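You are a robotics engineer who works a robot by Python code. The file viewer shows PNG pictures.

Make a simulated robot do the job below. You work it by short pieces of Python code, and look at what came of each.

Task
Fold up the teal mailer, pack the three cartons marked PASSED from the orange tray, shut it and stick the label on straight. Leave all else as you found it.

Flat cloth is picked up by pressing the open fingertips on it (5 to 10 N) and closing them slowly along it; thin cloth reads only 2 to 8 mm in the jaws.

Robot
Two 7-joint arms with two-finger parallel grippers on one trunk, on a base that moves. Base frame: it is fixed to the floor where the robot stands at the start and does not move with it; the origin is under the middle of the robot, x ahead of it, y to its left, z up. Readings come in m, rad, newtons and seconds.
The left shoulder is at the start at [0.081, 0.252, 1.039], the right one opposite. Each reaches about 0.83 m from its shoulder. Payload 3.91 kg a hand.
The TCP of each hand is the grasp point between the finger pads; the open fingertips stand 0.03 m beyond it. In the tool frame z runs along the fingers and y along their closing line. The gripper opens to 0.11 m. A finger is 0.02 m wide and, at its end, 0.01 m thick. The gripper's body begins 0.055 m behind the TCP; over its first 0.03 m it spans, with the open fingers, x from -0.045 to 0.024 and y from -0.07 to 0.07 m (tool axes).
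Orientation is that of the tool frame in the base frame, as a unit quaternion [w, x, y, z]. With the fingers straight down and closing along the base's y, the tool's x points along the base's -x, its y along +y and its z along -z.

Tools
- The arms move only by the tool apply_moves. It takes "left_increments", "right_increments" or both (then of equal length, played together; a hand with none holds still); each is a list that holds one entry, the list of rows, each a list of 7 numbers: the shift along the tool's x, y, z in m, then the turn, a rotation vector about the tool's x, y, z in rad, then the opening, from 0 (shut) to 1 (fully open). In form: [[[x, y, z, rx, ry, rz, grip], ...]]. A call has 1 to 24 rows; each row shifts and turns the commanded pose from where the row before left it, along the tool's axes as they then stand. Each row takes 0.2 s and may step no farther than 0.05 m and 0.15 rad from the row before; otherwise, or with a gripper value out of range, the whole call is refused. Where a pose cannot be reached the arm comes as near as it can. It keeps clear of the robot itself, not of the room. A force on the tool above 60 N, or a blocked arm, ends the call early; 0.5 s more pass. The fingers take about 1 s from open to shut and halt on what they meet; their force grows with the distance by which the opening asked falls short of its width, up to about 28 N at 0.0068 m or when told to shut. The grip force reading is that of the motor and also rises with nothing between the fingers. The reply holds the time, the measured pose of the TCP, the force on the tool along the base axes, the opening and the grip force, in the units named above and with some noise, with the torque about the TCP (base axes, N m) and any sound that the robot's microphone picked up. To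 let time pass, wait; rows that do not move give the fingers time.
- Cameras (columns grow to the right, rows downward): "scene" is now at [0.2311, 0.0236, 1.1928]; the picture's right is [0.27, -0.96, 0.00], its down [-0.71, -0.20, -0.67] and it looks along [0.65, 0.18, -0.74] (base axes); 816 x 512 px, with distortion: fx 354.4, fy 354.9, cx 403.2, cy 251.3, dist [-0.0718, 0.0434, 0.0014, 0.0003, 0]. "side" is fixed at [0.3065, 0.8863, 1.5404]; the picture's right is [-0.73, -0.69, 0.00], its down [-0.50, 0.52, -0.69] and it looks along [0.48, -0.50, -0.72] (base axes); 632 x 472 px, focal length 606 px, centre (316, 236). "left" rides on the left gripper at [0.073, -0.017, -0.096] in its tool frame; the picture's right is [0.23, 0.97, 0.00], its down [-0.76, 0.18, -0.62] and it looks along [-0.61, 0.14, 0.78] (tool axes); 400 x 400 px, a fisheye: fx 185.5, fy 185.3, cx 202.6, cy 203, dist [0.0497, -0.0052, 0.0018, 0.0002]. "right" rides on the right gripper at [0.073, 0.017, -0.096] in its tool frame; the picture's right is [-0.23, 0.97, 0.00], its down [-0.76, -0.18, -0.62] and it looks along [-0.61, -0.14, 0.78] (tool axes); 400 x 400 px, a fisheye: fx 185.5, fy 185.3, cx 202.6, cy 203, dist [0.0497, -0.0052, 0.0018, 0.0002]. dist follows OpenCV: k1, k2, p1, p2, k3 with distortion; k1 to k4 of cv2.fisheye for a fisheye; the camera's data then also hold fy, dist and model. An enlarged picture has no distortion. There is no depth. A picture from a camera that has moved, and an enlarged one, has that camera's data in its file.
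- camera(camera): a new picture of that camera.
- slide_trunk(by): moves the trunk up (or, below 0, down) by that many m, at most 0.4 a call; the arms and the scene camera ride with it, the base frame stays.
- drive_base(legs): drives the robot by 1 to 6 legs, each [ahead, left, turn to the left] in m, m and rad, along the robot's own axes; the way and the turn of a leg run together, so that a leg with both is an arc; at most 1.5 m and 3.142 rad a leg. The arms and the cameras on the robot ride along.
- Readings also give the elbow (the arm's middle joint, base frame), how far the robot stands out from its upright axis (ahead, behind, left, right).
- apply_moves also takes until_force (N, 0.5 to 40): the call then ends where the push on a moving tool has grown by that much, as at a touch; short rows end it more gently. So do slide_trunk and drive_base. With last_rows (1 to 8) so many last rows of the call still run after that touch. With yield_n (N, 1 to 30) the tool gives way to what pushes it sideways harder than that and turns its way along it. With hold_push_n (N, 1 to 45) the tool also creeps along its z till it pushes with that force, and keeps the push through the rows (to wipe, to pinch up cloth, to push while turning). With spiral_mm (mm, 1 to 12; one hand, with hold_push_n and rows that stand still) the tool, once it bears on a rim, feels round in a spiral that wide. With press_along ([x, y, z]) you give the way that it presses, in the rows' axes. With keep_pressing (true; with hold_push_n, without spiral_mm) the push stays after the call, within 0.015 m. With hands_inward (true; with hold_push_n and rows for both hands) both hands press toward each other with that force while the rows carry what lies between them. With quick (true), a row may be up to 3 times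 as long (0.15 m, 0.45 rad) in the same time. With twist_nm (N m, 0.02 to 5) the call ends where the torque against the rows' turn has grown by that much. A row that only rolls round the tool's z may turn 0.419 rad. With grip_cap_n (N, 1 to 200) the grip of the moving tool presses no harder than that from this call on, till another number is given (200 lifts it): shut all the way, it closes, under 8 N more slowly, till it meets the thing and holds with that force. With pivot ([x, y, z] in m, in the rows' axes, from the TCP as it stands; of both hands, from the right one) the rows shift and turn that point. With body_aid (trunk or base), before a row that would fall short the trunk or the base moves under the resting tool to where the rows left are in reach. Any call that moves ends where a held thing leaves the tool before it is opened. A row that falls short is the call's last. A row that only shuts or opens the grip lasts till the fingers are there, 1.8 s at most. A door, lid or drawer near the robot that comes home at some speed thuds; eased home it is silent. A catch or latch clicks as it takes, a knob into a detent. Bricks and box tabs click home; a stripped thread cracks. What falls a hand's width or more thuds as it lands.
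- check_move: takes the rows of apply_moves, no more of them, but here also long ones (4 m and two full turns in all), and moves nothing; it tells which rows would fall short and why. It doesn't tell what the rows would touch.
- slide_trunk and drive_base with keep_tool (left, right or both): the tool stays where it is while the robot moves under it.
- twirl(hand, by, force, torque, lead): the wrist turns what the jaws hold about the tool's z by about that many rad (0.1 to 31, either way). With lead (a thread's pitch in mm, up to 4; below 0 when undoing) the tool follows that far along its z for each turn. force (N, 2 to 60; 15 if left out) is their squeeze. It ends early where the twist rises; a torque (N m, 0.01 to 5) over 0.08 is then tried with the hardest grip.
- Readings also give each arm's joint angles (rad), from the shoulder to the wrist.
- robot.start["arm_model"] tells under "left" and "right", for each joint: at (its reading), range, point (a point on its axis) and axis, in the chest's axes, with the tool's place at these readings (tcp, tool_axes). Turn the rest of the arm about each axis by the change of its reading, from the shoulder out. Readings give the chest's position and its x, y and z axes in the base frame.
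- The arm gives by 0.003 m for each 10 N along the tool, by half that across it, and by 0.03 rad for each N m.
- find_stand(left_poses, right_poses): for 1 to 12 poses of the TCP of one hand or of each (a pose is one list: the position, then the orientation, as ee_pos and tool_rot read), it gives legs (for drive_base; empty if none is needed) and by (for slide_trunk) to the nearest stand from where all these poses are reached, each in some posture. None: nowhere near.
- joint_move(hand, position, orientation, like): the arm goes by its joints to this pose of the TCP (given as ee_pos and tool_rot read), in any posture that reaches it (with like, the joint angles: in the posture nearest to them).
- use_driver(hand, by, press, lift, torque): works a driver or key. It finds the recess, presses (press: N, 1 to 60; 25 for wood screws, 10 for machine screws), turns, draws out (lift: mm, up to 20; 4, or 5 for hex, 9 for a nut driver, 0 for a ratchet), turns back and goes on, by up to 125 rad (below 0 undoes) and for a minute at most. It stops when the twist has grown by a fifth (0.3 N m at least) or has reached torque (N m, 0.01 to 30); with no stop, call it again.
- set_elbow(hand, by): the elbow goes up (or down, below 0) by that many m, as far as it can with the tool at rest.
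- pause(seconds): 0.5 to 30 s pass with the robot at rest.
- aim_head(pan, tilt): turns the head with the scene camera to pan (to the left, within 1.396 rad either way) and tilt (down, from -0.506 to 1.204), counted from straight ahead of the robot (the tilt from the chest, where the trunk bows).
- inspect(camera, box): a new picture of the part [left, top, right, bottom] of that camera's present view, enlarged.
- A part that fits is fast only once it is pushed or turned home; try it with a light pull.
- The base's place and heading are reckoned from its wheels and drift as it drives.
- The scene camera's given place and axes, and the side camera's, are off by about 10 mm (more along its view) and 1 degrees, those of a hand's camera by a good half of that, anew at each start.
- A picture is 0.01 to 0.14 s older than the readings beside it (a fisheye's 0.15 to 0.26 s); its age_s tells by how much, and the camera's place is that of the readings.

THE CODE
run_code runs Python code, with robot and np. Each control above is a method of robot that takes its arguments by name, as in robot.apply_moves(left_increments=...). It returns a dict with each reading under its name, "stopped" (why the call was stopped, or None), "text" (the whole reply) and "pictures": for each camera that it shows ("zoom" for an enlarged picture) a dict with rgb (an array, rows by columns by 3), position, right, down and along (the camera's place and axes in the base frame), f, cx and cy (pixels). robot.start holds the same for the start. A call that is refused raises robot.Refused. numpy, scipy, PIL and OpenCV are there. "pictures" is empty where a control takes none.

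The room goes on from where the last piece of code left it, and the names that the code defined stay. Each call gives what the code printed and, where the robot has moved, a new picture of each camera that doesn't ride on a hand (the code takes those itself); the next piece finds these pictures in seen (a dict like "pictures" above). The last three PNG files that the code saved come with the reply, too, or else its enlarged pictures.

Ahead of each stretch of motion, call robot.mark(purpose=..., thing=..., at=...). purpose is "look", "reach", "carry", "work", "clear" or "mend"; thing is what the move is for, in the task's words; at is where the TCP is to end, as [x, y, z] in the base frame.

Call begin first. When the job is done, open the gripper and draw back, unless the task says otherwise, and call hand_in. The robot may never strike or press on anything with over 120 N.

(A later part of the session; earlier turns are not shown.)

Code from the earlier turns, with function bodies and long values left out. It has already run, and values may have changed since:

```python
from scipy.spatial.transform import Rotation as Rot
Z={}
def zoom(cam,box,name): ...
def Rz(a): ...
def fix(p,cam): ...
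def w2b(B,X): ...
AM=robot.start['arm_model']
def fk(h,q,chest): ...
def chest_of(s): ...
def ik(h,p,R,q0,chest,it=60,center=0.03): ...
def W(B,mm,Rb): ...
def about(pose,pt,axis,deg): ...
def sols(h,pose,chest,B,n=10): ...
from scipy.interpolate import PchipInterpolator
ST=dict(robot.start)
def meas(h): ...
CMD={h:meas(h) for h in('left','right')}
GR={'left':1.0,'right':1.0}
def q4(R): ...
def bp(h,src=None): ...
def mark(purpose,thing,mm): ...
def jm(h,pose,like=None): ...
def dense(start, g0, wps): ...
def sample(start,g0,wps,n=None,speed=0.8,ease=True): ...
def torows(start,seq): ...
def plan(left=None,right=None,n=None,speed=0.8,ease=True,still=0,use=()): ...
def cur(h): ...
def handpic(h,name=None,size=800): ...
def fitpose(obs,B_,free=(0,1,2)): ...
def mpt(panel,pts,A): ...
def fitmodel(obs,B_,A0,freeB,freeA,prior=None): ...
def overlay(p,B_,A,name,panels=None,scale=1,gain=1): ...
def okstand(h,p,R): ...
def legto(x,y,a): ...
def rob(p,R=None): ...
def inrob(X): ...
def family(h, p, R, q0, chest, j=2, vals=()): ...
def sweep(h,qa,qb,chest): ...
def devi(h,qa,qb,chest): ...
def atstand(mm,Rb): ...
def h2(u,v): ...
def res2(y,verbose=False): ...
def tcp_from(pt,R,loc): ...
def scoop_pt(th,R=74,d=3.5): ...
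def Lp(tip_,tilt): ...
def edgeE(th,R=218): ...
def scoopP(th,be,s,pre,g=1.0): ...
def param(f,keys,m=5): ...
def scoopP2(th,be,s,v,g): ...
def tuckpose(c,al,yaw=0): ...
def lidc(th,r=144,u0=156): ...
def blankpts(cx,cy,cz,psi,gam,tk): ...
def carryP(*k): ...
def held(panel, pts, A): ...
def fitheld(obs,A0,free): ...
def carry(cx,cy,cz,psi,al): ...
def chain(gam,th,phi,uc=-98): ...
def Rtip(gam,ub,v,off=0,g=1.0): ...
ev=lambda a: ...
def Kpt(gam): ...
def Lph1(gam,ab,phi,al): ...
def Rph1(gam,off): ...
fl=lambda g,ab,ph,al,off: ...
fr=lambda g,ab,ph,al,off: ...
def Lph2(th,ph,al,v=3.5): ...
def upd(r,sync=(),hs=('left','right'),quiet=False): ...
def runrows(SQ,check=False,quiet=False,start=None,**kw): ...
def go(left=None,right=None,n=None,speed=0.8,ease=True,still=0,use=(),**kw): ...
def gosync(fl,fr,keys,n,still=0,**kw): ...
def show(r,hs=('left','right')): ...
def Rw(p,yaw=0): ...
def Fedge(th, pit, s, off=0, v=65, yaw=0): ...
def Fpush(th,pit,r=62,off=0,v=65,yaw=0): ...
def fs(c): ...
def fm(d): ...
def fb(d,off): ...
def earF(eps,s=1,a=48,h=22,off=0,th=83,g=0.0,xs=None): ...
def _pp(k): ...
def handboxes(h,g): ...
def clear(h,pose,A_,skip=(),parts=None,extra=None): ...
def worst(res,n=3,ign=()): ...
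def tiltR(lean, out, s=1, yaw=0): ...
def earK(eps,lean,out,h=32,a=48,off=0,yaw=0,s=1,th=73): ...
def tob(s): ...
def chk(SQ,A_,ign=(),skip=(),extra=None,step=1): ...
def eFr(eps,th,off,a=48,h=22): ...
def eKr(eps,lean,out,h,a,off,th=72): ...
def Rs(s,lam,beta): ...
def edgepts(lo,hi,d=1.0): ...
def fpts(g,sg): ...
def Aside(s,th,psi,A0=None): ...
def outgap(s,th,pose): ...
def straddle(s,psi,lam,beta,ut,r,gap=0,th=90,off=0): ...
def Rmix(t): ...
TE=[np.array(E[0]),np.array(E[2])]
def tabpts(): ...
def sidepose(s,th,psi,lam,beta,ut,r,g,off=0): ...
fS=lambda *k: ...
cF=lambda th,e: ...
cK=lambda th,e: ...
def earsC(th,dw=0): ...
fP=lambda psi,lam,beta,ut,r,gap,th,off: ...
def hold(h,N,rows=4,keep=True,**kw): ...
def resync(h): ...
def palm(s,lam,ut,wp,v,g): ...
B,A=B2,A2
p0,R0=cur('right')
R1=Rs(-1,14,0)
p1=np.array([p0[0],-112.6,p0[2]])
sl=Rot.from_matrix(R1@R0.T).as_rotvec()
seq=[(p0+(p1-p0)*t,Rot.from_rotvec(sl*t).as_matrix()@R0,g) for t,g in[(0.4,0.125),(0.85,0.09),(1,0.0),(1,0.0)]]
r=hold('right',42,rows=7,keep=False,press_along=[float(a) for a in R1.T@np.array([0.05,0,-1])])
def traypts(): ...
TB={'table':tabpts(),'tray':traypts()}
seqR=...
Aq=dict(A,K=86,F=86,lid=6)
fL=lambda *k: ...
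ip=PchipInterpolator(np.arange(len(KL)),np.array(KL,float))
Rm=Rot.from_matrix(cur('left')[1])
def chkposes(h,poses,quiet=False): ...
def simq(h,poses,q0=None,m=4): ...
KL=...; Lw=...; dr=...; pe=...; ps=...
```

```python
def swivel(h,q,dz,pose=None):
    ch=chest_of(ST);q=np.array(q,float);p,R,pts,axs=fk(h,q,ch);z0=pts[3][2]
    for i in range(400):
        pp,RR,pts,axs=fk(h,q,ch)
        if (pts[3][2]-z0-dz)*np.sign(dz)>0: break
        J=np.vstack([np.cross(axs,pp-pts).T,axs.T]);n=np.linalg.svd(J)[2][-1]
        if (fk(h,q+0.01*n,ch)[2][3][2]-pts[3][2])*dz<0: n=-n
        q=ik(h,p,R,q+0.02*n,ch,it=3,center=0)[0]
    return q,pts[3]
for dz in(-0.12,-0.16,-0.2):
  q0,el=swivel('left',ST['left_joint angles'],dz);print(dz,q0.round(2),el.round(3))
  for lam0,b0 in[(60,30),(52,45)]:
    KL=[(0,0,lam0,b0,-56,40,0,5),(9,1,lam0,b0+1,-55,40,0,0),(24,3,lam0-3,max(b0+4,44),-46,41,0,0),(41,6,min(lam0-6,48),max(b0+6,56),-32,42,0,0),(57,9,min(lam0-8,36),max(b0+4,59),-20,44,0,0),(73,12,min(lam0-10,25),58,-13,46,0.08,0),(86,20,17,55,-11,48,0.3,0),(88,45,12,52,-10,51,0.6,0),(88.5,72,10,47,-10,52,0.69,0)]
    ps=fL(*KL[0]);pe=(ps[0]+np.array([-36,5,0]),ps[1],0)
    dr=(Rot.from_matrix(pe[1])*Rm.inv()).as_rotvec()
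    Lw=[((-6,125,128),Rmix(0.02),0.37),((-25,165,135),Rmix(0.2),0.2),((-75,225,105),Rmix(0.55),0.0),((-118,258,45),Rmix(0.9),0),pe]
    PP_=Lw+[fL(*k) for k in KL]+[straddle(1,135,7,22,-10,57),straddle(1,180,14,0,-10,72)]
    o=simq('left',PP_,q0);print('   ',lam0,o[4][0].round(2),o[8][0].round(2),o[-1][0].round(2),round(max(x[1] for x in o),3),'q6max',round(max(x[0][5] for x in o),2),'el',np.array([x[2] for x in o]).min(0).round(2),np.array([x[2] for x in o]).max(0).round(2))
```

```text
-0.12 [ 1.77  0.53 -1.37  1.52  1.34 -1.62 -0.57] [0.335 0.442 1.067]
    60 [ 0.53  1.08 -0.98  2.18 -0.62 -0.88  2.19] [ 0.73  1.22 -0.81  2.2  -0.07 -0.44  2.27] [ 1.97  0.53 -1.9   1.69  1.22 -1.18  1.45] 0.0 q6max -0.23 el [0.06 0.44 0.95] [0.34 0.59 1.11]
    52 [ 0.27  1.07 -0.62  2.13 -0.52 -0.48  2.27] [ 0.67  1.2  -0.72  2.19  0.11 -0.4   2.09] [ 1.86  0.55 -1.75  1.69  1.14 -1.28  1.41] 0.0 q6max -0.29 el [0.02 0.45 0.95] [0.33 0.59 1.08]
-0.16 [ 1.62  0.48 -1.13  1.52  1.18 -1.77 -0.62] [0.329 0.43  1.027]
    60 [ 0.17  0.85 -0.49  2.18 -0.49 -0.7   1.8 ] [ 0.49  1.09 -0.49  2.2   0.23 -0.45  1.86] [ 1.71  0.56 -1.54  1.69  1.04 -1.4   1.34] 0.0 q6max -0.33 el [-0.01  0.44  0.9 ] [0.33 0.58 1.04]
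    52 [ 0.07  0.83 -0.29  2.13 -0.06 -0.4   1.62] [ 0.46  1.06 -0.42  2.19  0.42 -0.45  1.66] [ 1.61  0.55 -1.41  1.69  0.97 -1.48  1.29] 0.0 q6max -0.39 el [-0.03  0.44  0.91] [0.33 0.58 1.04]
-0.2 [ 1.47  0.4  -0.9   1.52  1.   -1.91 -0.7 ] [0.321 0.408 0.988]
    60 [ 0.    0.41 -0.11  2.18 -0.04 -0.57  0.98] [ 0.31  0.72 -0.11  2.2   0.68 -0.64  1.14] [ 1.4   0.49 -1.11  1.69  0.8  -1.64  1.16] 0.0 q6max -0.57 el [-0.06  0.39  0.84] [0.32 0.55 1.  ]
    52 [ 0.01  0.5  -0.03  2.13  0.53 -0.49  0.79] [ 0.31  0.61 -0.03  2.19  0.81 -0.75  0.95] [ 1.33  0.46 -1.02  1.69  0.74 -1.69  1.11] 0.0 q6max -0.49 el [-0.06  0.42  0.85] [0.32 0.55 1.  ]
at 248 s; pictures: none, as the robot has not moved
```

```python
mark('reach','teal mailer: hold the right wall and keep the lid back',seqR[-1][0])
r=runrows({'right':[W(B,p[0],p[1])+(p[2],) for p in seqR[:6]]},grip_cap_n=200)
zoom('right',[110,90,290,270],'h');zoom('scene',[205,250,405,385],'a');overlay(fix(Z['a'],'scene'),B,A,'ov');print(cur('right')[0])
```

```text
rows 6 t 249.7 stopped: None
  right uvw [  28.8 -111.2   36.7] z [-0.   -0.01 -1.  ] y [ 0.    1.   -0.01] F [-0.5  0.4 -0.5] M [ 0.02 -0.12 -0.02] w 0.016 gf 0.1 q [ 1.61  0.06 -1.1   0.87  0.96 -1.61  0.53]
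[  31.  -112.6   38. ]
at 250 s; pictures: scene, side, h.png, a.png, ov.png
```

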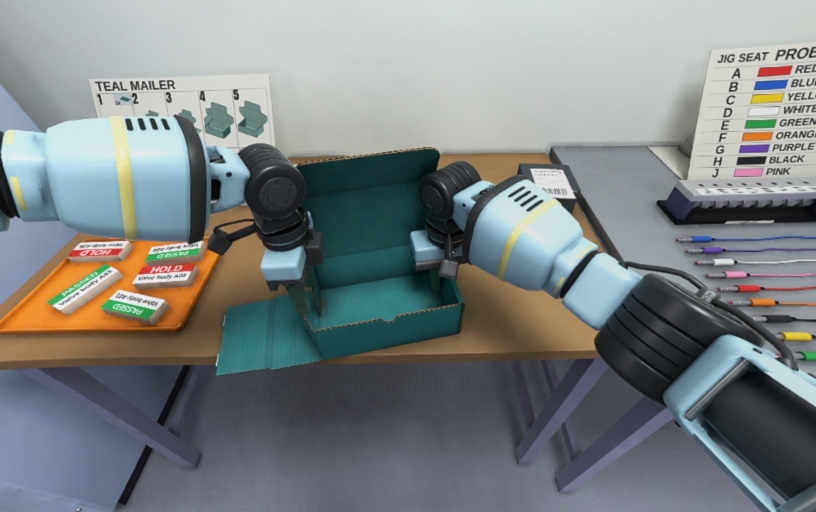

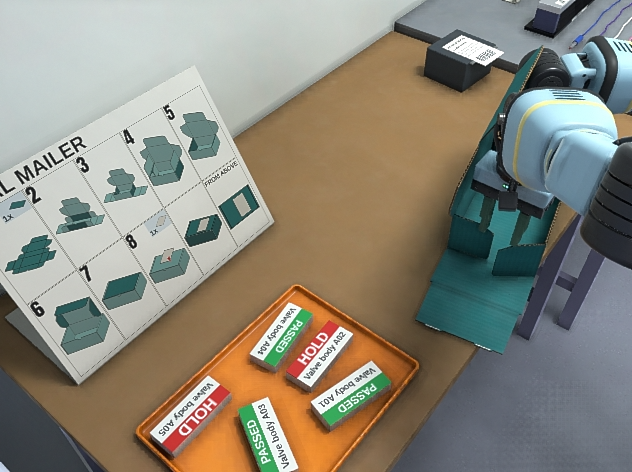

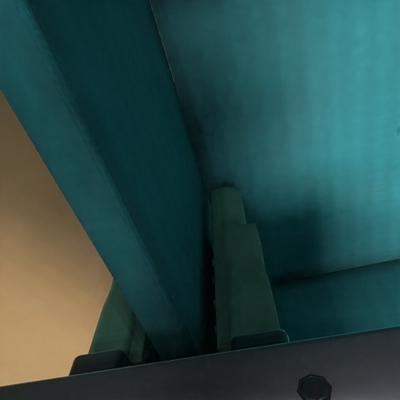

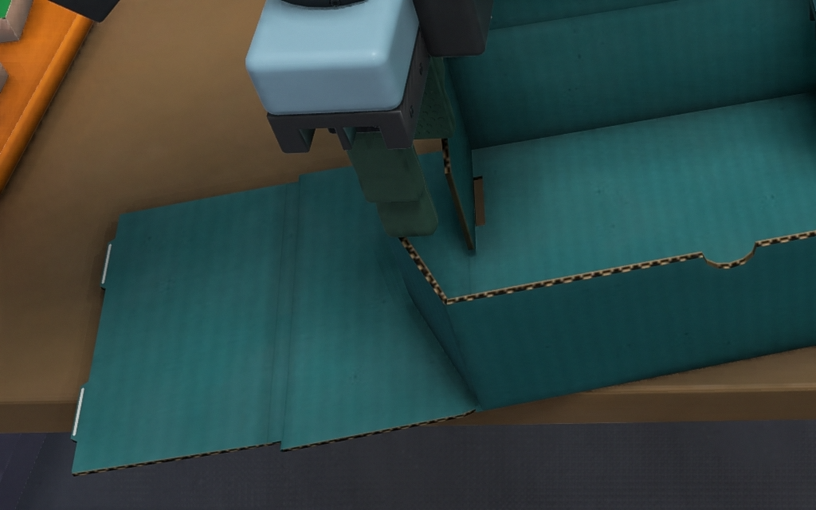

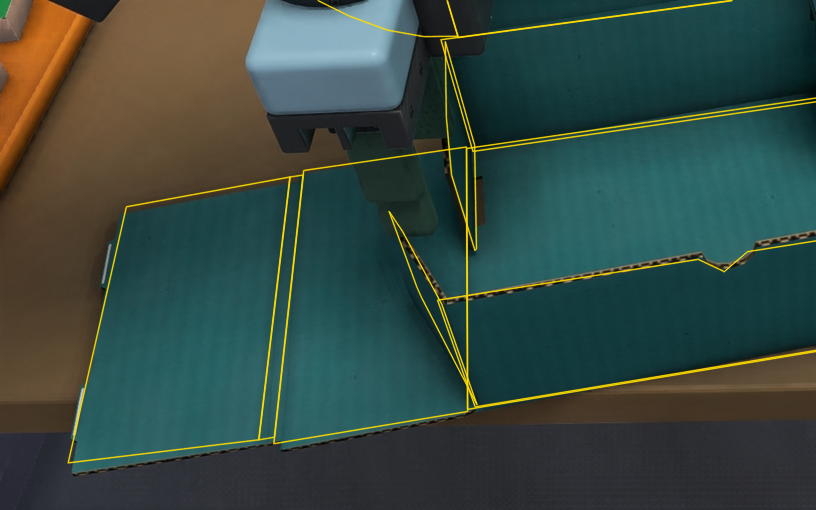

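```python
pa=fix(Z['a'],'scene')
obs=[(pa,'iL',(-68,282.6),(72,471)),(pa,'iL',(68,282.6),(119,214)),(pa,'oL',(-75,197.5),(282,447)),(pa,'oL',(75,197.5),(300,176)),(pa,'F',(-155,113,-1.5),(446,301)),(pa,'F',(-155,11,-1.5),(702,257)),(pa,'F',(-155,-11,-1.5),(757,246)),(pa,'eKL',(138,182,-1.5),(447,174)),(pa,'eKL',(81,182,-1.5),(473,249)),(pa,'base',(39,109.3),(479,200))]
B,A=fitmodel(obs,B,A,[0,1,2],['F','K','eKL'],prior=20)
CMD['right']=meas('right');p0,R0=cur('right');print(p0,R0.round(3))
p1=np.array([p0[0]+2,-112.7,p0[2]]);R1=Rs(-1,0,0)
mark('work','teal mailer: hold the right wall',p1)
r=runrows({'right':[W(B,(p0+p1)/2,R1)+(0.1,)]+[W(B,p1,R1)+(0.0,)]*3})
mark('reach','teal mailer: under the left side panel',(-117,261,-17))
r=robot.set_elbow(hand='left',by=-0.175);upd(r);print(r['left_elbow'])
```

```text
B [0.5933 0.1074 0.2894 0.782 ] {'F': 90.3, 'K': 89.7, 'eKL': 90.0} sd [0.    0.    0.002 0.361 0.302 0.291] res [[1, 1], [2, 1], [-1, 0], [0, -2], [-1, 2], [0, -1], [-1, 0], [1, 0], [-1, 1], [0, -1]]
[  21.3033 -111.2258   36.7   ] [[-0.999  0.033 -0.001]
 [ 0.033  0.999 -0.006]
 [ 0.001 -0.006 -1.   ]]
rows 4 t 250.6 stopped: None
  right uvw [  22.7 -113.5   34.8] z [ 0.01  0.   -1.  ] y [0. 1. 0.] F [-0.7  3.2  0.4] M [-0.09 -0.09  0.08] w 0.0089 gf 28.2 q [ 1.61  0.06 -1.1   0.86  0.97 -1.6   0.49]
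t 252.5 stopped: None
  left uvw [ -2.7 122.4 103.5] z [-0. -0. -1.] y [ 0.99 -0.17 -0.  ] F [0.9 1.7 9.3] M [ 0.04  0.1  -0.08] w 0.0417 gf 0.1 q [ 1.59  0.47 -1.08  1.53  1.15 -1.8  -0.63]
  right uvw [  23.7 -113.2   36.1] z [ 0.01  0.   -1.  ] y [0. 1. 0.] F [-0.4  0.2  1.1] M [-0.    0.02  0.2 ] w 0.0089 gf 27.5 q [ 1.61  0.06 -1.1   0.86  0.97 -1.6   0.49]
[0.3308, 0.4309, 1.015]
at 253 s; pictures: scene, side
```

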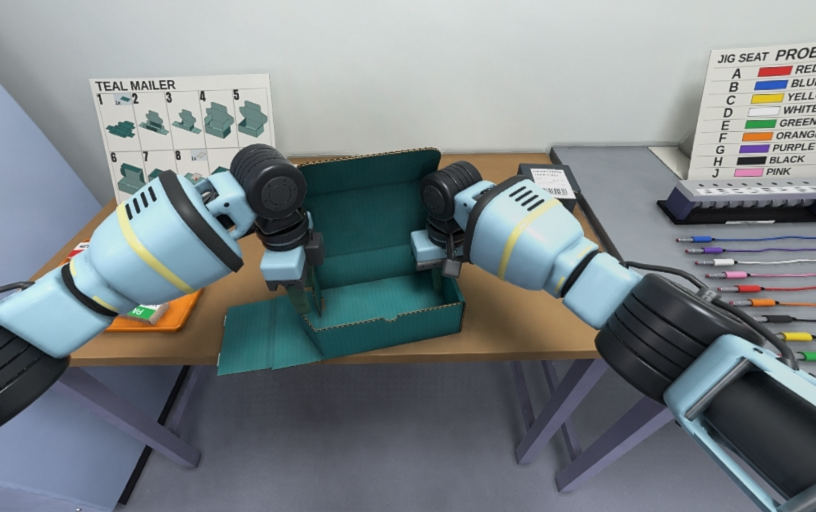

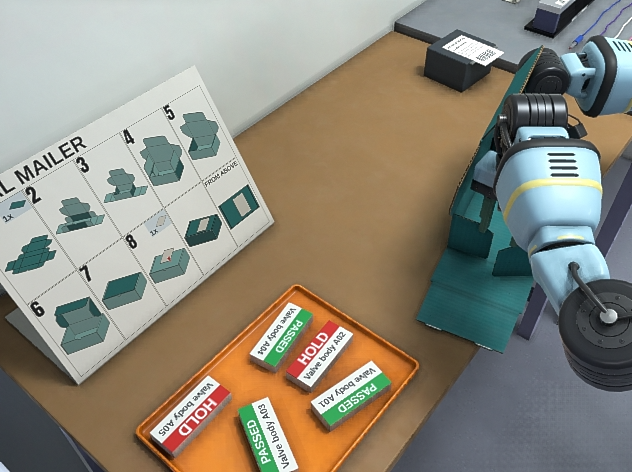

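```python
TB={'table':tabpts(),'tray':traypts()}
for e in TE: print((w2b(B,e)*1000).round(1))
KL=[(0,0,60,32,-52,40,0,5),(9,1,60,34,-51,40,0,0),(24,3,56,44,-43,41,0,0),(41,6,48,56,-31,42,0,0),(57,9,36,60,-20,44,0,0),(73,12,25,58,-13,46,0.08,0),(86,20,17,55,-11,48,0.3,0),(88,45,12,52,-10,51,0.6,0),(88.5,72,10,47,-10,52,0.69,0)]
ps=fL(*KL[0]);pe=(ps[0]+np.array([-38,3,0]),ps[1],0)
print(cur('left')[0],bp('left')[0])
Rm=Rot.from_matrix(cur('left')[1]);dr=(Rot.from_matrix(pe[1])*Rm.inv()).as_rotvec();print(np.degrees(np.linalg.norm(dr)))
Lw=[((-7,125,125),Rmix(0.01),0.37),((-28,168,134),Rmix(0.2),0.2),((-75,225,105),Rmix(0.55),0.0),((-120,255,45),Rmix(0.9),0),pe]
chkposes('left',Lw+[fL(*k) for k in KL]+[straddle(1,135,7,22,-10,57),straddle(1,180,14,0,-10,72)])
SQ,RW=plan(left=Lw,n=24);chk(SQ,dict(A,F=86,K=86,lid=6),extra=TB,step=2);runrows(SQ,check=True)
print(worst(clear('left',ps,A,extra=TB),4))
```

```text
[-27.3 308.8  -4. ]
[-143.5 -271.1   -4. ]
[ -3.8972 122.6935  97.9859] [ -2.7158 122.444  103.5   ]
128.94511760003408
every row is in reach
l 0 [ -6. 124. 120.] 0.37 [('tuck/wrist', 9), ('dL/body', 11), ('eFL/f-', 11)]
l 2 [-15. 140. 131.] 0.3 [('eFL/f-', 22), ('dL/body', 25), ('tuck/body', 30)]
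l 4 [-26. 164. 134.] 0.22 [('eFL/f-', 30), ('dL/body', 36), ('eFL/f+', 41)]
l 6 [-37. 181. 132.] 0.16 [('eFL/f-', 39), ('eFL/f+', 47), ('dL/body', 55)]
l 8 [-49. 198. 126.] 0.11 [('eFL/f-', 48), ('eFL/f+', 55), ('F/f-', 67)]
l 10 [-62. 212. 116.] 0.06 [('eFL/f-', 59), ('eFL/f+', 65), ('F/f-', 76)]
l 12 [-74. 224. 106.] 0.0 [('eFL/f-', 71), ('iL/f+', 76), ('eFL/f+', 76)]
l 14 [-88. 234.  96.] 0.0 [('iL/f+', 66), ('iL/f-', 68), ('sL/f-', 70)]
l 16 [-104.  243.   84.] 0.0 [('iL/f+', 58), ('iL/f-', 61), ('sL/f-', 66)]
l 18 [-116.  250.   67.] 0.0 [('iL/f+', 48), ('iL/f-', 52), ('sL/f-', 60)]
l 20 [-120.  255.   43.] 0.0 [('iL/f+', 34), ('iL/f-', 37), ('sL/f-', 49)]
l 22 [-117.  259.   -9.] 0.0 [('iL/f-', 17), ('iL/f+', 20), ('iL/f-2', 37)]
l 23 [-116.  259.  -22.] 0.0 [('iL/f-', 24), ('iL/f+', 28), ('iL/f-2', 36)]
rows 24 step 0.68 every row is in reach
[('iL/f-2', 4), ('table/f-', 5), ('table/f+', 7), ('iL/f-', 8)]
at 253 s; pictures: scene, side
```

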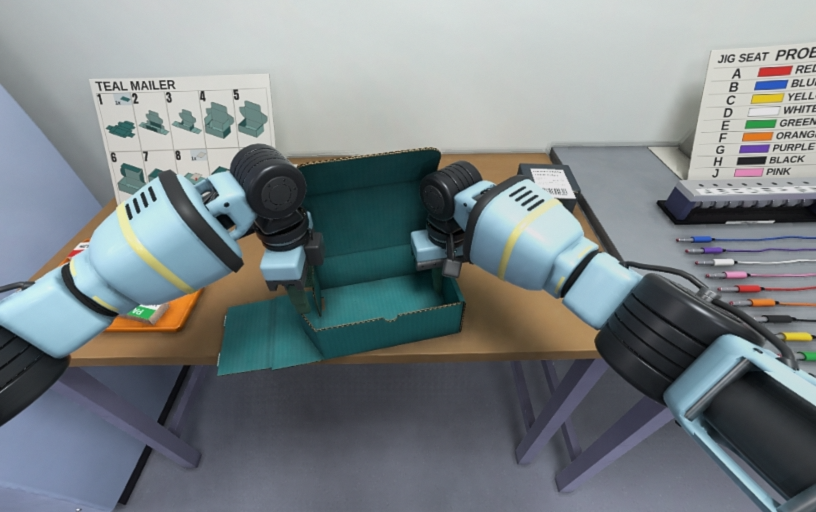

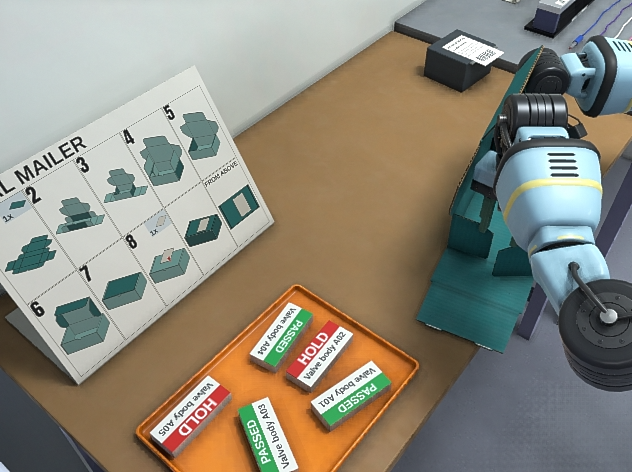

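```python
mark('reach','teal mailer: under the left side panel',pe[0])
r=runrows(SQ)
zoom('scene',[205,250,405,385],'a');zoom('scene',[240,135,480,365],'c');zoom('side',[400,40,632,360],'s');print(ST['right_force'],bp('right')[0])
```

```text
rows 24 t 257.9 stopped: None
  left uvw [-114.7  261.2  -21.1] z [ 0.86 -0.26 -0.43] y [-0.    0.85 -0.53] F [0.4 0.1 0.5] M [ 0.01 -0.    0.01] w 0.0002 gf 21.8 q [ 0.06  0.63 -0.3   2.18 -0.37 -0.62  1.52]
[0.5, 0.3, 2.4] [  24.0483 -113.9212   34.8   ]
at 258 s; pictures: scene, side, a.png, c.png, s.png
```

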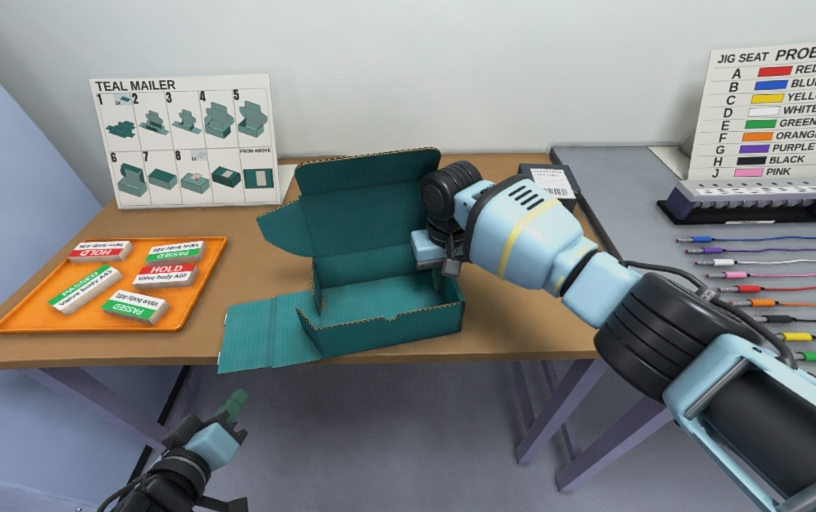

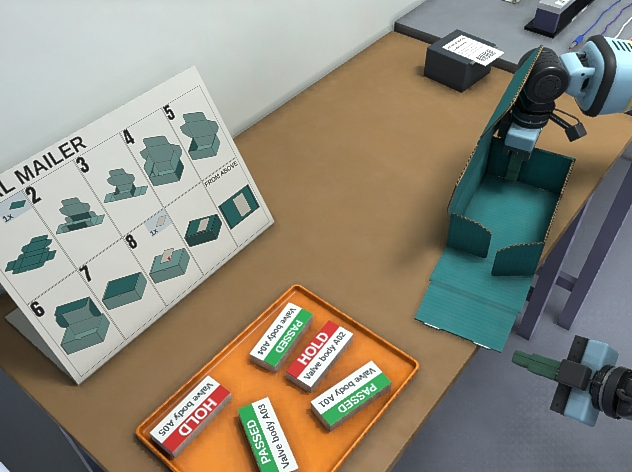

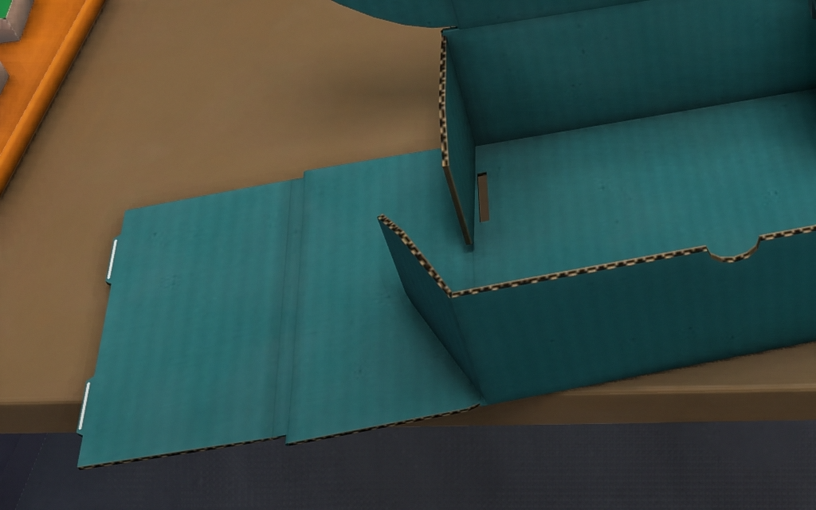

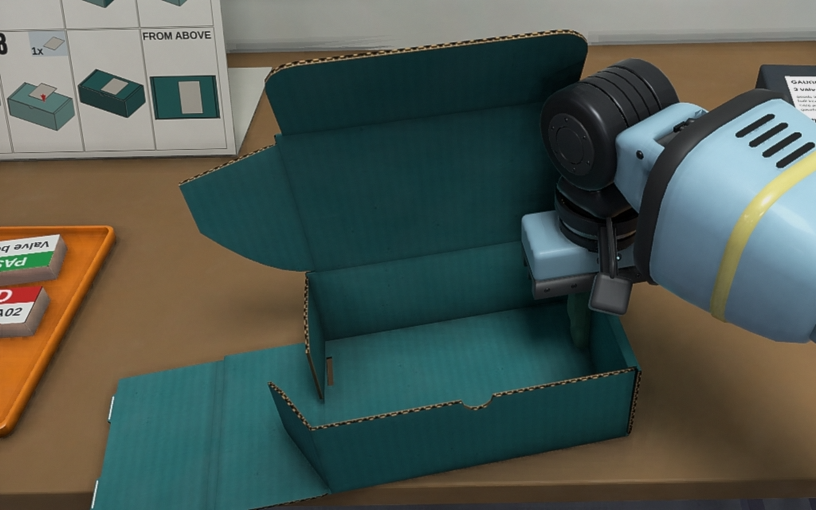

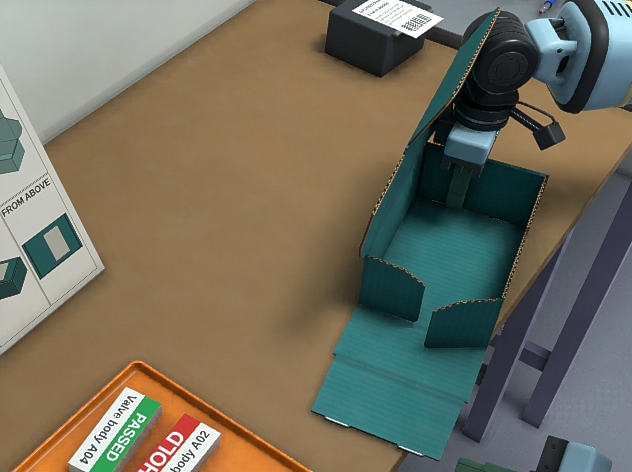

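```python
pa=fix(Z['a'],'scene');pc=fix(Z['c'],'scene');psd=fix(Z['s'],'side')
obs=[(pa,'iL',(-68,282.6),(78,465)),(pa,'iL',(68,282.6),(126,211)),(pa,'oL',(-75,197.5),(287,441)),(pa,'oL',(75,197.5),(304,172)),(pa,'F',(-155,113,-1.5),(452,295)),(pa,'F',(-155,11,-1.5),(706,249)),(pa,'F',(-155,-11,-1.5),(761,239)),(pa,'eKL',(138,182,-1.5),(446,167)),(pa,'eKL',(81,182,-1.5),(470,243)),(pa,'base',(39,109.3),(483,196)),(pa,'eFL',(-137.5,182,-1.5),(381,217)),(pa,'K',(156,113,-1.5),(444,30)),
(pc,'dL',(268,176.5,-1.5),(181,184)),(pc,'lid',(300,105),(275,136)),(pc,'tuck',(376,82,-1.5),(288,65)),(pc,'tuck',(376,-82,-1.5),(566,32)),(pc,'oR',(-75,-116,-1.5),(631,434)),(pc,'oR',(-75,-197.5,-1.5),(639,371)),
(psd,'dL',(268,176.5,-1.5),(373,214)),(psd,'lid',(300,105,-1.5),(406,147)),(psd,'K',(156,113,-1.5),(365,257)),(psd,'eFL',(-137.5,182,-1.5),(433,310)),(psd,'F',(-155,113,-1.5),(501,299))]
B,A=fitmodel(obs,B,A,[0,1,2],['F','K','eKL','eFL','lid','dL','tuck'],prior=20)
overlay(pc,B,A,'ov');overlay(psd,B,A,'ov2')
print(mpt('dL',[(218,176),(268,176),(293,105),(240,105)],A).round(1),mpt('lid',[(200,50),(240,50),(300,50)],A).round(1))
for e in TE: print((w2b(B,e)*1000).round(1))
```

```text
B [0.5963 0.1063 0.2896 0.782 ] {'F': 91.1, 'K': 88.4, 'eKL': 87.7, 'eFL': 62.4, 'lid': 7.0, 'dL': -1.1, 'tuck': 22.1} sd [0.    0.    0.001 0.261 0.246 0.283 0.346 0.437 0.704 0.742] res [[2, 2], [1, 0], [-1, 0], [1, -2], [-1, 0], [1, -1], [-1, -1], [0, -1], [0, 1], [0, -1], [-1, -2], [-2, 0], [-2, -2], [0, -1], [1, 0], [0, 0], [-2, 1], [1, 0], [2, 0], [1, 1], [3, -4], [2, 1], [3, -1]]
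[[ 70.3 176.  142.3]
 [ 65.6 176.  192.1]
 [ 61.9 105.  216.8]
 [ 66.9 105.  164.1]] [[ 70.7  50.  124.2]
 [ 66.9  50.  164.1]
 [ 61.3  50.  223.8]]
[-29.7 310.7  -4. ]
[-146.  -269.1   -4. ]
at 258 s; pictures: ov.png, ov2.png
```

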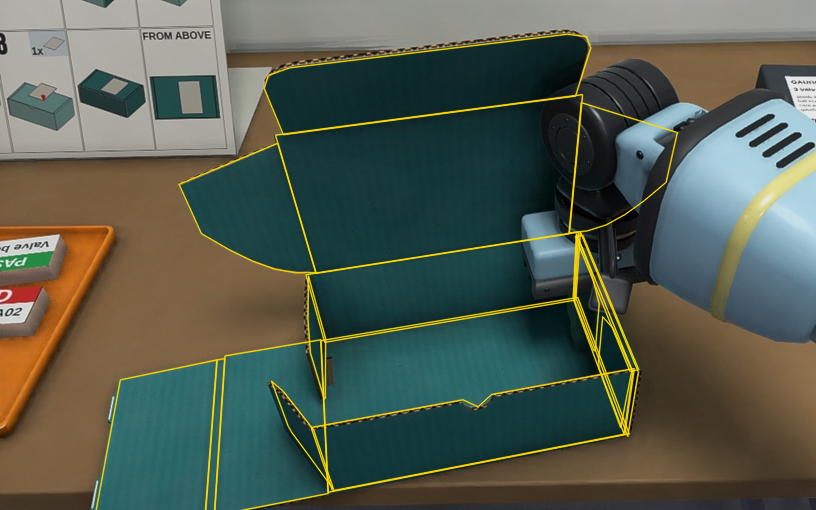

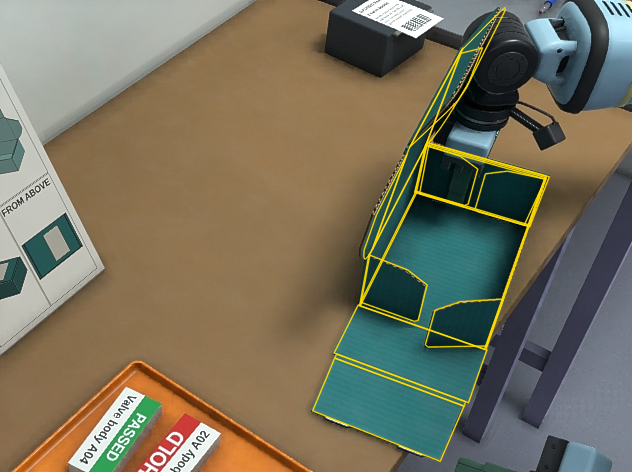

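```python
p0,R0=cur('right');pm=bp('right')[0];print(p0,pm)
tip=np.array([p0[0],p0[1],-6.0]);gq=0.115
def ln(l,g): R=Rs(-1,l,0);return (tip-30*R[:,2],R,g)
seq=[ln(0,0.0),ln(0,gq),ln(-2,gq),ln(-4.5,gq),ln(-6.5,gq),ln(-6.5,0.0),ln(-6.5,0.0)]
mark('work','teal mailer: hold the lid back',seq[-1][0])
r=runrows({'right':[W(B,p[0],p[1])+(p[2],) for p in seq]})
zoom('scene',[205,250,405,385],'a');zoom('scene',[240,135,480,365],'c');zoom('side',[400,40,632,360],'s')
```

```text
[  20.8043 -110.7567   36.7   ] [  21.5489 -111.9781   34.8   ]
rows 7 t 259.5 stopped: None
  right uvw [  25.2 -111.2   32.4] z [-0.1   0.   -0.99] y [-0.  1.  0.] F [-2.4 -0.  20.9] M [-0.02 -0.09 -0.02] w 0.0089 gf 28.0 q [ 1.68 -0.07 -1.09  0.55  1.   -1.61  0.34]
at 260 s; pictures: scene, side, a.png, c.png, s.png
```

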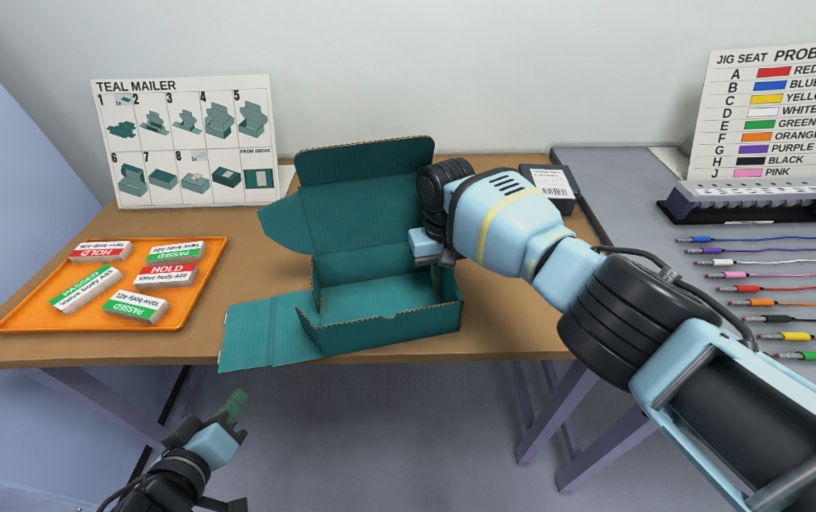

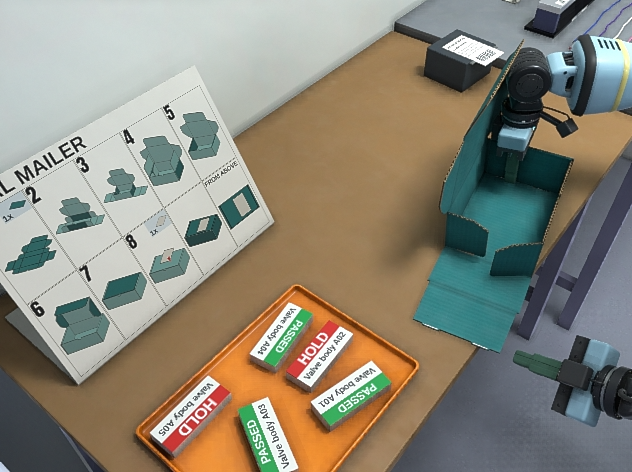

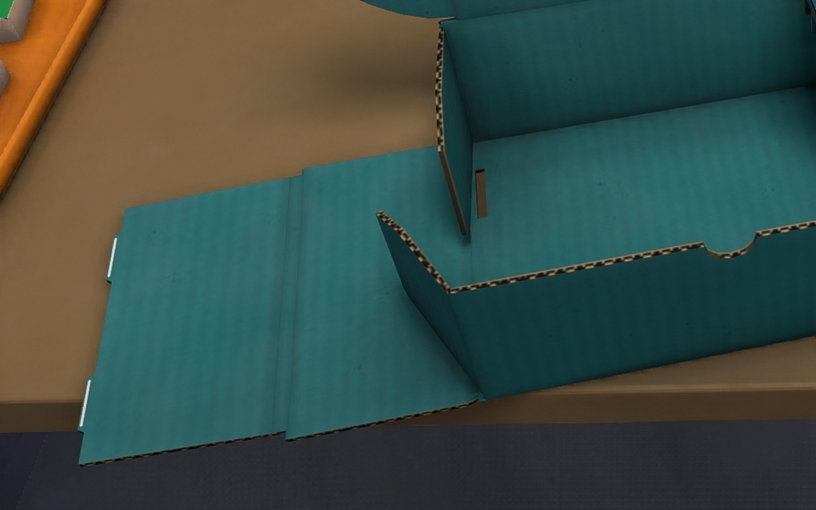

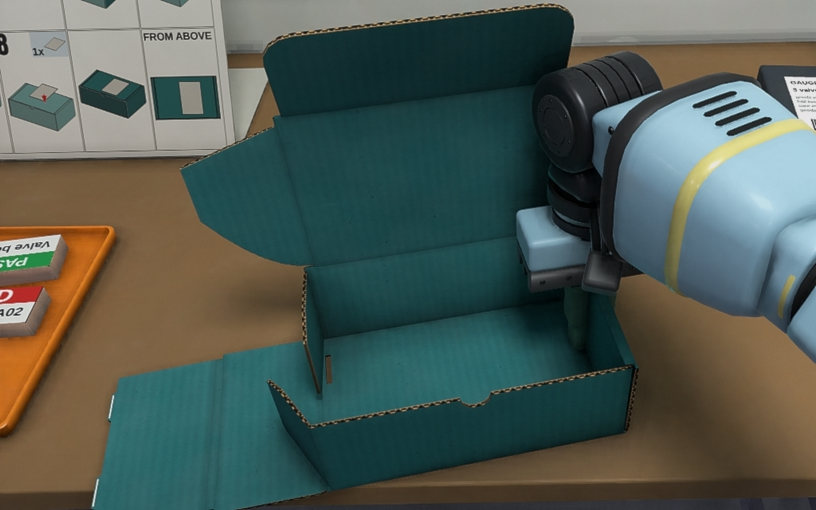

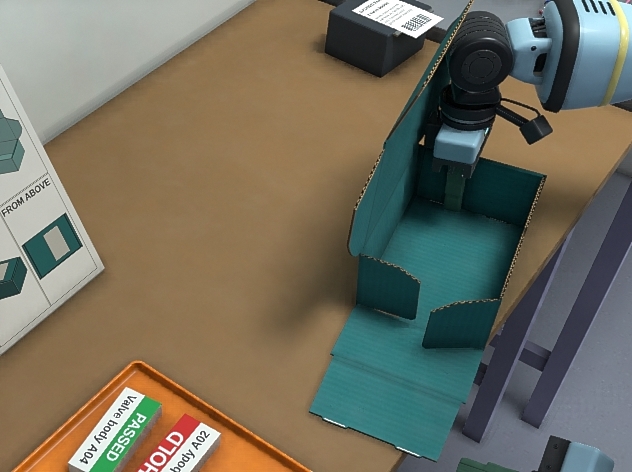

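```python
pa=fix(Z['a'],'scene');pc=fix(Z['c'],'scene');psd=fix(Z['s'],'side')
obs=[(pa,'iL',(-68,282.6),(79,463)),(pa,'iL',(68,282.6),(126,209)),(pa,'oL',(-75,197.5),(286,437)),(pa,'oL',(75,197.5),(303,170)),(pa,'F',(-155,113,-1.5),(450,291)),(pa,'F',(-155,11,-1.5),(702,245)),(pa,'F',(-155,-11,-1.5),(757,235)),(pa,'eKL',(138,182,-1.5),(440,150)),(pa,'eKL',(81,182,-1.5),(467,235)),(pa,'base',(39,109.3),(481,193)),(pa,'eFL',(-137.5,182,-1.5),(380,214)),(pa,'K',(156,113,-1.5),(442,22)),
(pc,'dL',(268,176.5,-1.5),(182,169)),(pc,'lid',(300,105),(273,118)),(pc,'tuck',(376,82,-1.5),(286,37)),(pc,'tuck',(376,-82,-1.5),(552,6)),(pc,'oR',(-75,-116,-1.5),(628,431)),(pc,'oR',(-75,-197.5,-1.5),(636,367)),
(psd,'dL',(268,176.5,-1.5),(354,208)),(psd,'lid',(300,105,-1.5),(385,143)),(psd,'K',(156,113,-1.5),(361,256)),(psd,'eFL',(-137.5,182,-1.5),(431,310)),(psd,'F',(-155,113,-1.5),(500,299))]
B,A=fitmodel(obs,B,A,[0,1,2],['F','K','eKL','eFL','lid','dL','tuck'],prior=20)
print(mpt('dL',[(218,176),(268,176)],A).round(1),mpt('eKL',[(150,158,-1.5)],A).round(1))
TB={'table':tabpts(),'tray':traypts()}
KL=[(0,0,60,32,-54,40,0,5),(9,1,60,34,-53,40,0,0),(24,3,56,44,-44,41,0,0),(41,6,48,56,-31,42,0,0),(57,9,36,60,-20,44,0,0),(73,12,25,58,-13,46,0.08,0),(85,20,17,55,-11,48,0.3,0),(87,45,12,52,-10,51,0.6,0),(88,72,10,47,-10,52,0.69,0)]
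ps=fL(*KL[0]);print(worst(clear('left',ps,A,extra=TB),4))
CMD['left']=meas('left')
mark('reach','teal mailer: under the left side panel',ps[0])
r=go(left=[ps],n=4)
mark('work','teal mailer: raise the left side wall',fL(*KL[5])[0])
ip=PchipInterpolator(np.arange(len(KL)),np.array(KL,float))
r=runrows({'left':[W(B,*fL(*ip(t))[:2])+(fL(*ip(t))[2],) for t in [0.4,0.85,1.3,1.7,2.1,2.5,2.9,3.3,3.7,4.1,4.45,4.75,5.0]]})
zoom('scene',[230,170,470,390],'b');overlay(fix(Z['b'],'scene'),B,Aside(1,73,12),'ov');zoom('side',[400,140,632,360],'s')
```

```text
B [0.5977 0.1079 0.2927 0.782 ] {'F': 91.1, 'K': 84.9, 'eKL': 87.4, 'eFL': 62.6, 'lid': 4.7, 'dL': -1.8, 'tuck': 22.5} sd [0.    0.    0.001 0.262 0.247 0.284 0.347 0.457 0.765 0.779] res [[0, 0], [0, 0], [0, 1], [0, -2], [-1, 0], [2, -1], [0, -1], [1, 0], [-1, 0], [0, 0], [-1, -2], [-2, -1], [-2, -3], [1, -1], [0, 0], [1, 0], [-1, 2], [1, 1], [2, 1], [1, 0], [1, -4], [2, 1], [2, -1]]
[[ 82.5 176.  142.3]
 [ 82.8 176.  192.3]] [[ 35.9 115.1  78.3]]
[('iL/f-2', 2), ('table/f-', 4), ('iL/f-', 4), ('table/f+', 5)]
rows 4 t 261.4 stopped: None
  left uvw [-81.1 254.5 -17. ] z [ 0.87 -0.27 -0.42] y [ 0.    0.85 -0.53] F [ 0.2 -0.1 -0.2] M [ 0.05 -0.01  0.01] w 0.0002 gf 21.6 q [ 0.19  0.63 -0.34  2.11 -0.28 -0.64  1.48]
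rows 13 t 264.4 stopped: None
  left uvw [-27.2 180.9 134.8] z [ 0.43 -0.77 -0.47] y [ 0.    0.52 -0.85] F [-0.9  1.7 -0.1] M [ 0.07 -0.   -0.03] w 0.0095 gf 0.1 q [ 1.05  1.08 -0.8   2.05  1.26 -0.55  1.18]
at 264 s; pictures: scene, side, b.png, ov.png, s.png
```

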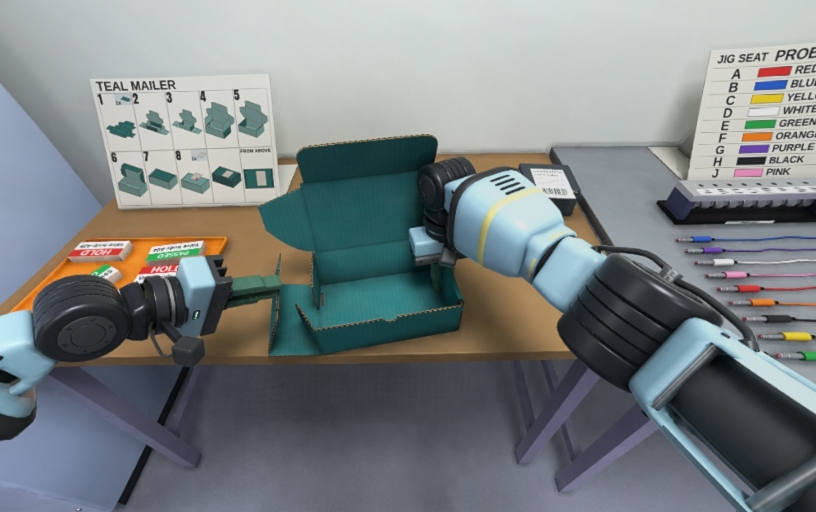

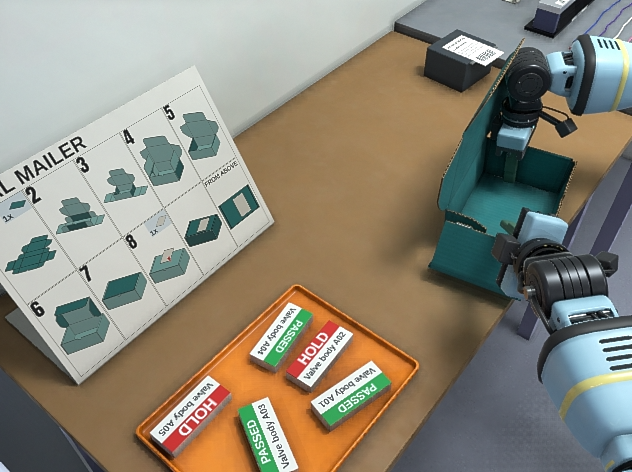

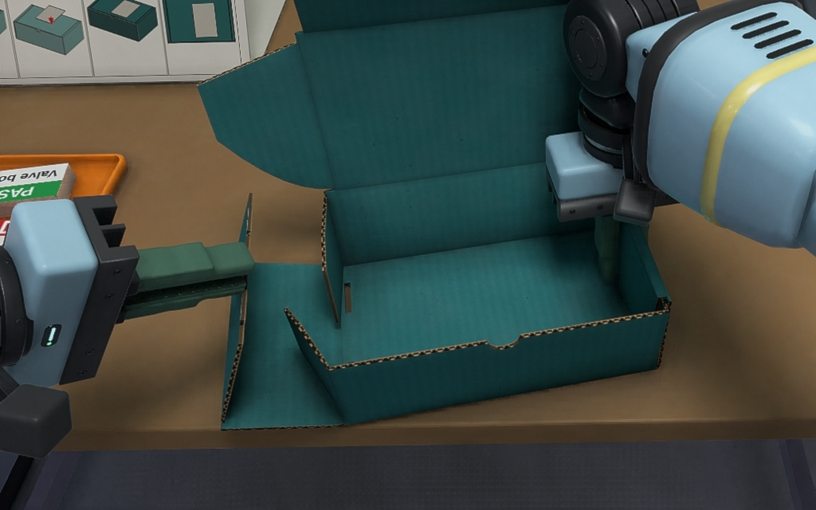

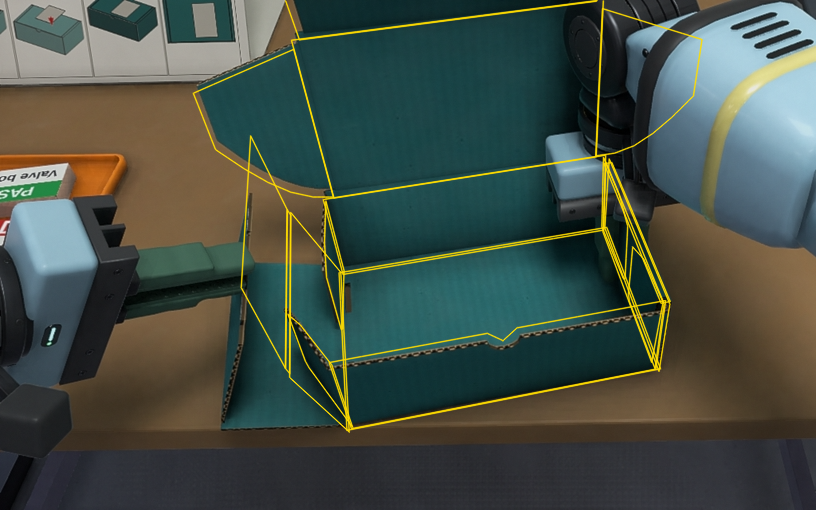

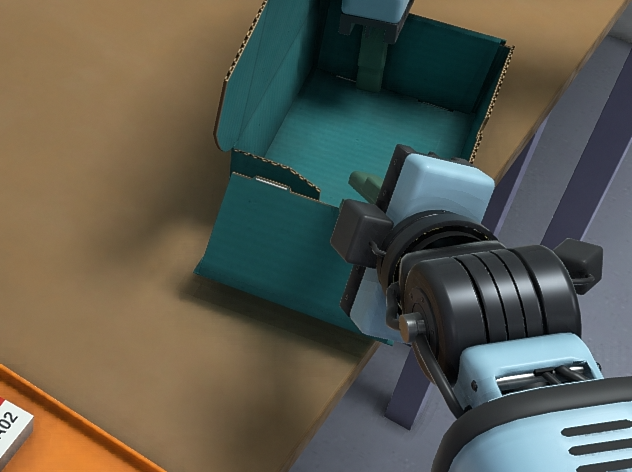

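```python
zoom('scene',[255,250,365,365],'a');handpic('left');zoom('left',[60,40,300,280],'h')
```

```text
at 264 s; pictures: a.png, left.png, h.png
```

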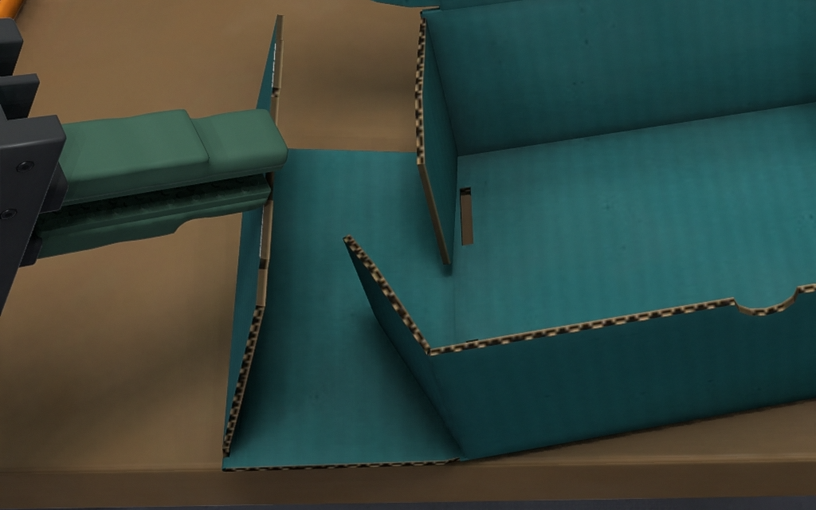

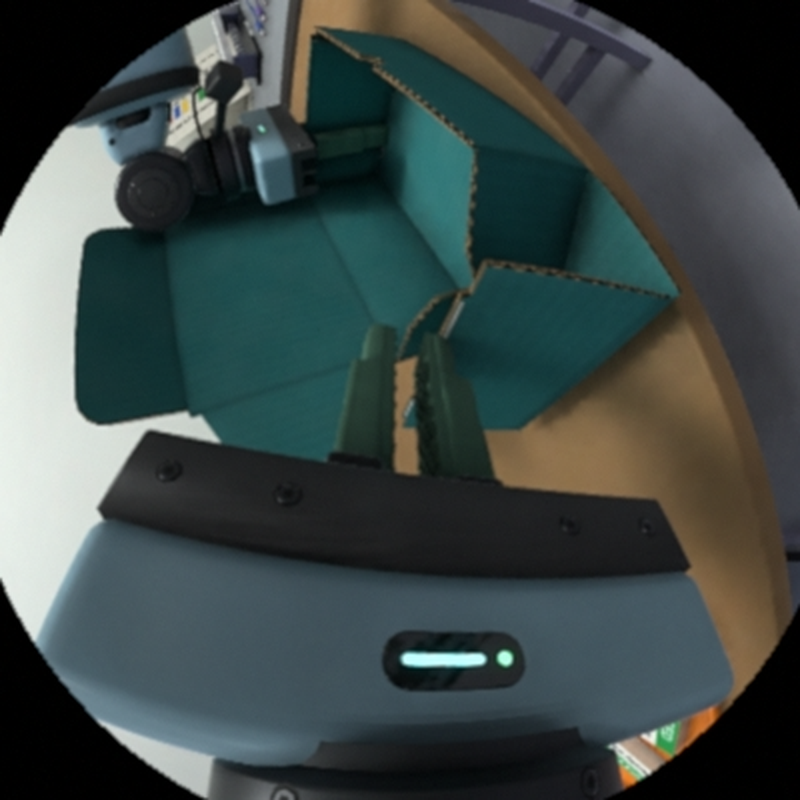

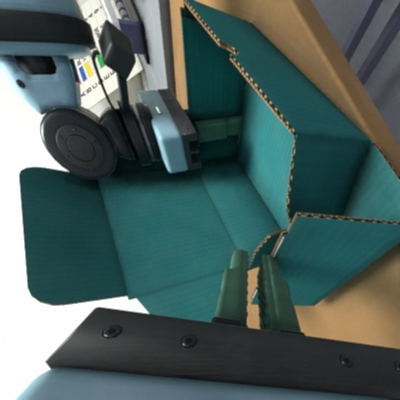

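```python
pa=fix(Z['a'],'scene');pb=fix(Z['b'],'scene');psd=fix(Z['s'],'side');pl=fix(Z['left'],'left')
obs=[(pa,'iL',(-68.5,282.6,-1.5),(261,307)),(pa,'iL',(68.5,282.6,-1.5),(280,15)),(pa,'oL',(-75,197.5,-1.5),(224,469)),(pa,'F',(-155,113,-1.5),(431,351)),(pa,'F',(-155,11,-1.5),(733,302)),(pa,'F',(-155,-11,-1.5),(799,292)),(pa,'eKL',(138,182,-1.5),(421,163)),(pa,'eKL',(81,182,-1.5),(447,264)),(pa,'base',(39,109.3),(466,215)),(pa,'eFL',(-137.5,182,-1.5),(347,238)),(pa,'K',(156,113,-1.5),(424,12)),
(pb,'oR',(-75,-116,-1.5),(659,368)),(pb,'oR',(-75,-197.5,-1.5),(670,301)),(pb,'dL',(268,176.5,-1.5),(199,85)),(pb,'lid',(300,105),(296,33)),
(psd,'oL',(75,197.5,-1.5),(194,273)),(psd,'iL',(68.5,282.6,-1.5),(234,174)),(psd,'K',(156,113,-1.5),(232,151)),(pl,'oL',(-75,197.5,-1.5),h2(677,294)),(pl,'iL',(-68.5,282.6,-1.5),h2(484,263))]
A.update(oL=20,sL=40,iL=40,roll=0,pitch=0)
B2,A2=fitmodel(obs,B,A,[0,1,2],['F','K','eKL','eFL','lid','oL','sL','iL','roll'],prior=15)
overlay(pa,B2,A2,'ov');overlay(pl,B2,A2,'ov2',scale=2);print(B2-B)
```

```text
B [0.6011 0.1093 0.2861 0.782 ] {'F': 84.5, 'K': 84.5, 'eKL': 87.4, 'eFL': 64.0, 'lid': 5.7, 'oL': 17.5, 'sL': 69.7, 'iL': 26.7, 'roll': 0.9} sd [0.    0.    0.001 0.23  0.231 0.259 0.311 0.471 0.345 7.785 8.188 0.107] res [[1, -1], [1, 0], [1, -2], [0, 2], [2, -1], [0, -2], [0, -1], [0, 0], [0, 2], [0, 0], [-3, 0], [-1, 1], [0, 0], [-1, -1], [0, 1], [2, -2], [0, -1], [2, -4], [4, 2], [5, 2]]
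[ 0.0034  0.0013 -0.0066  0.    ]
at 264 s; pictures: ov.png, ov2.png
```

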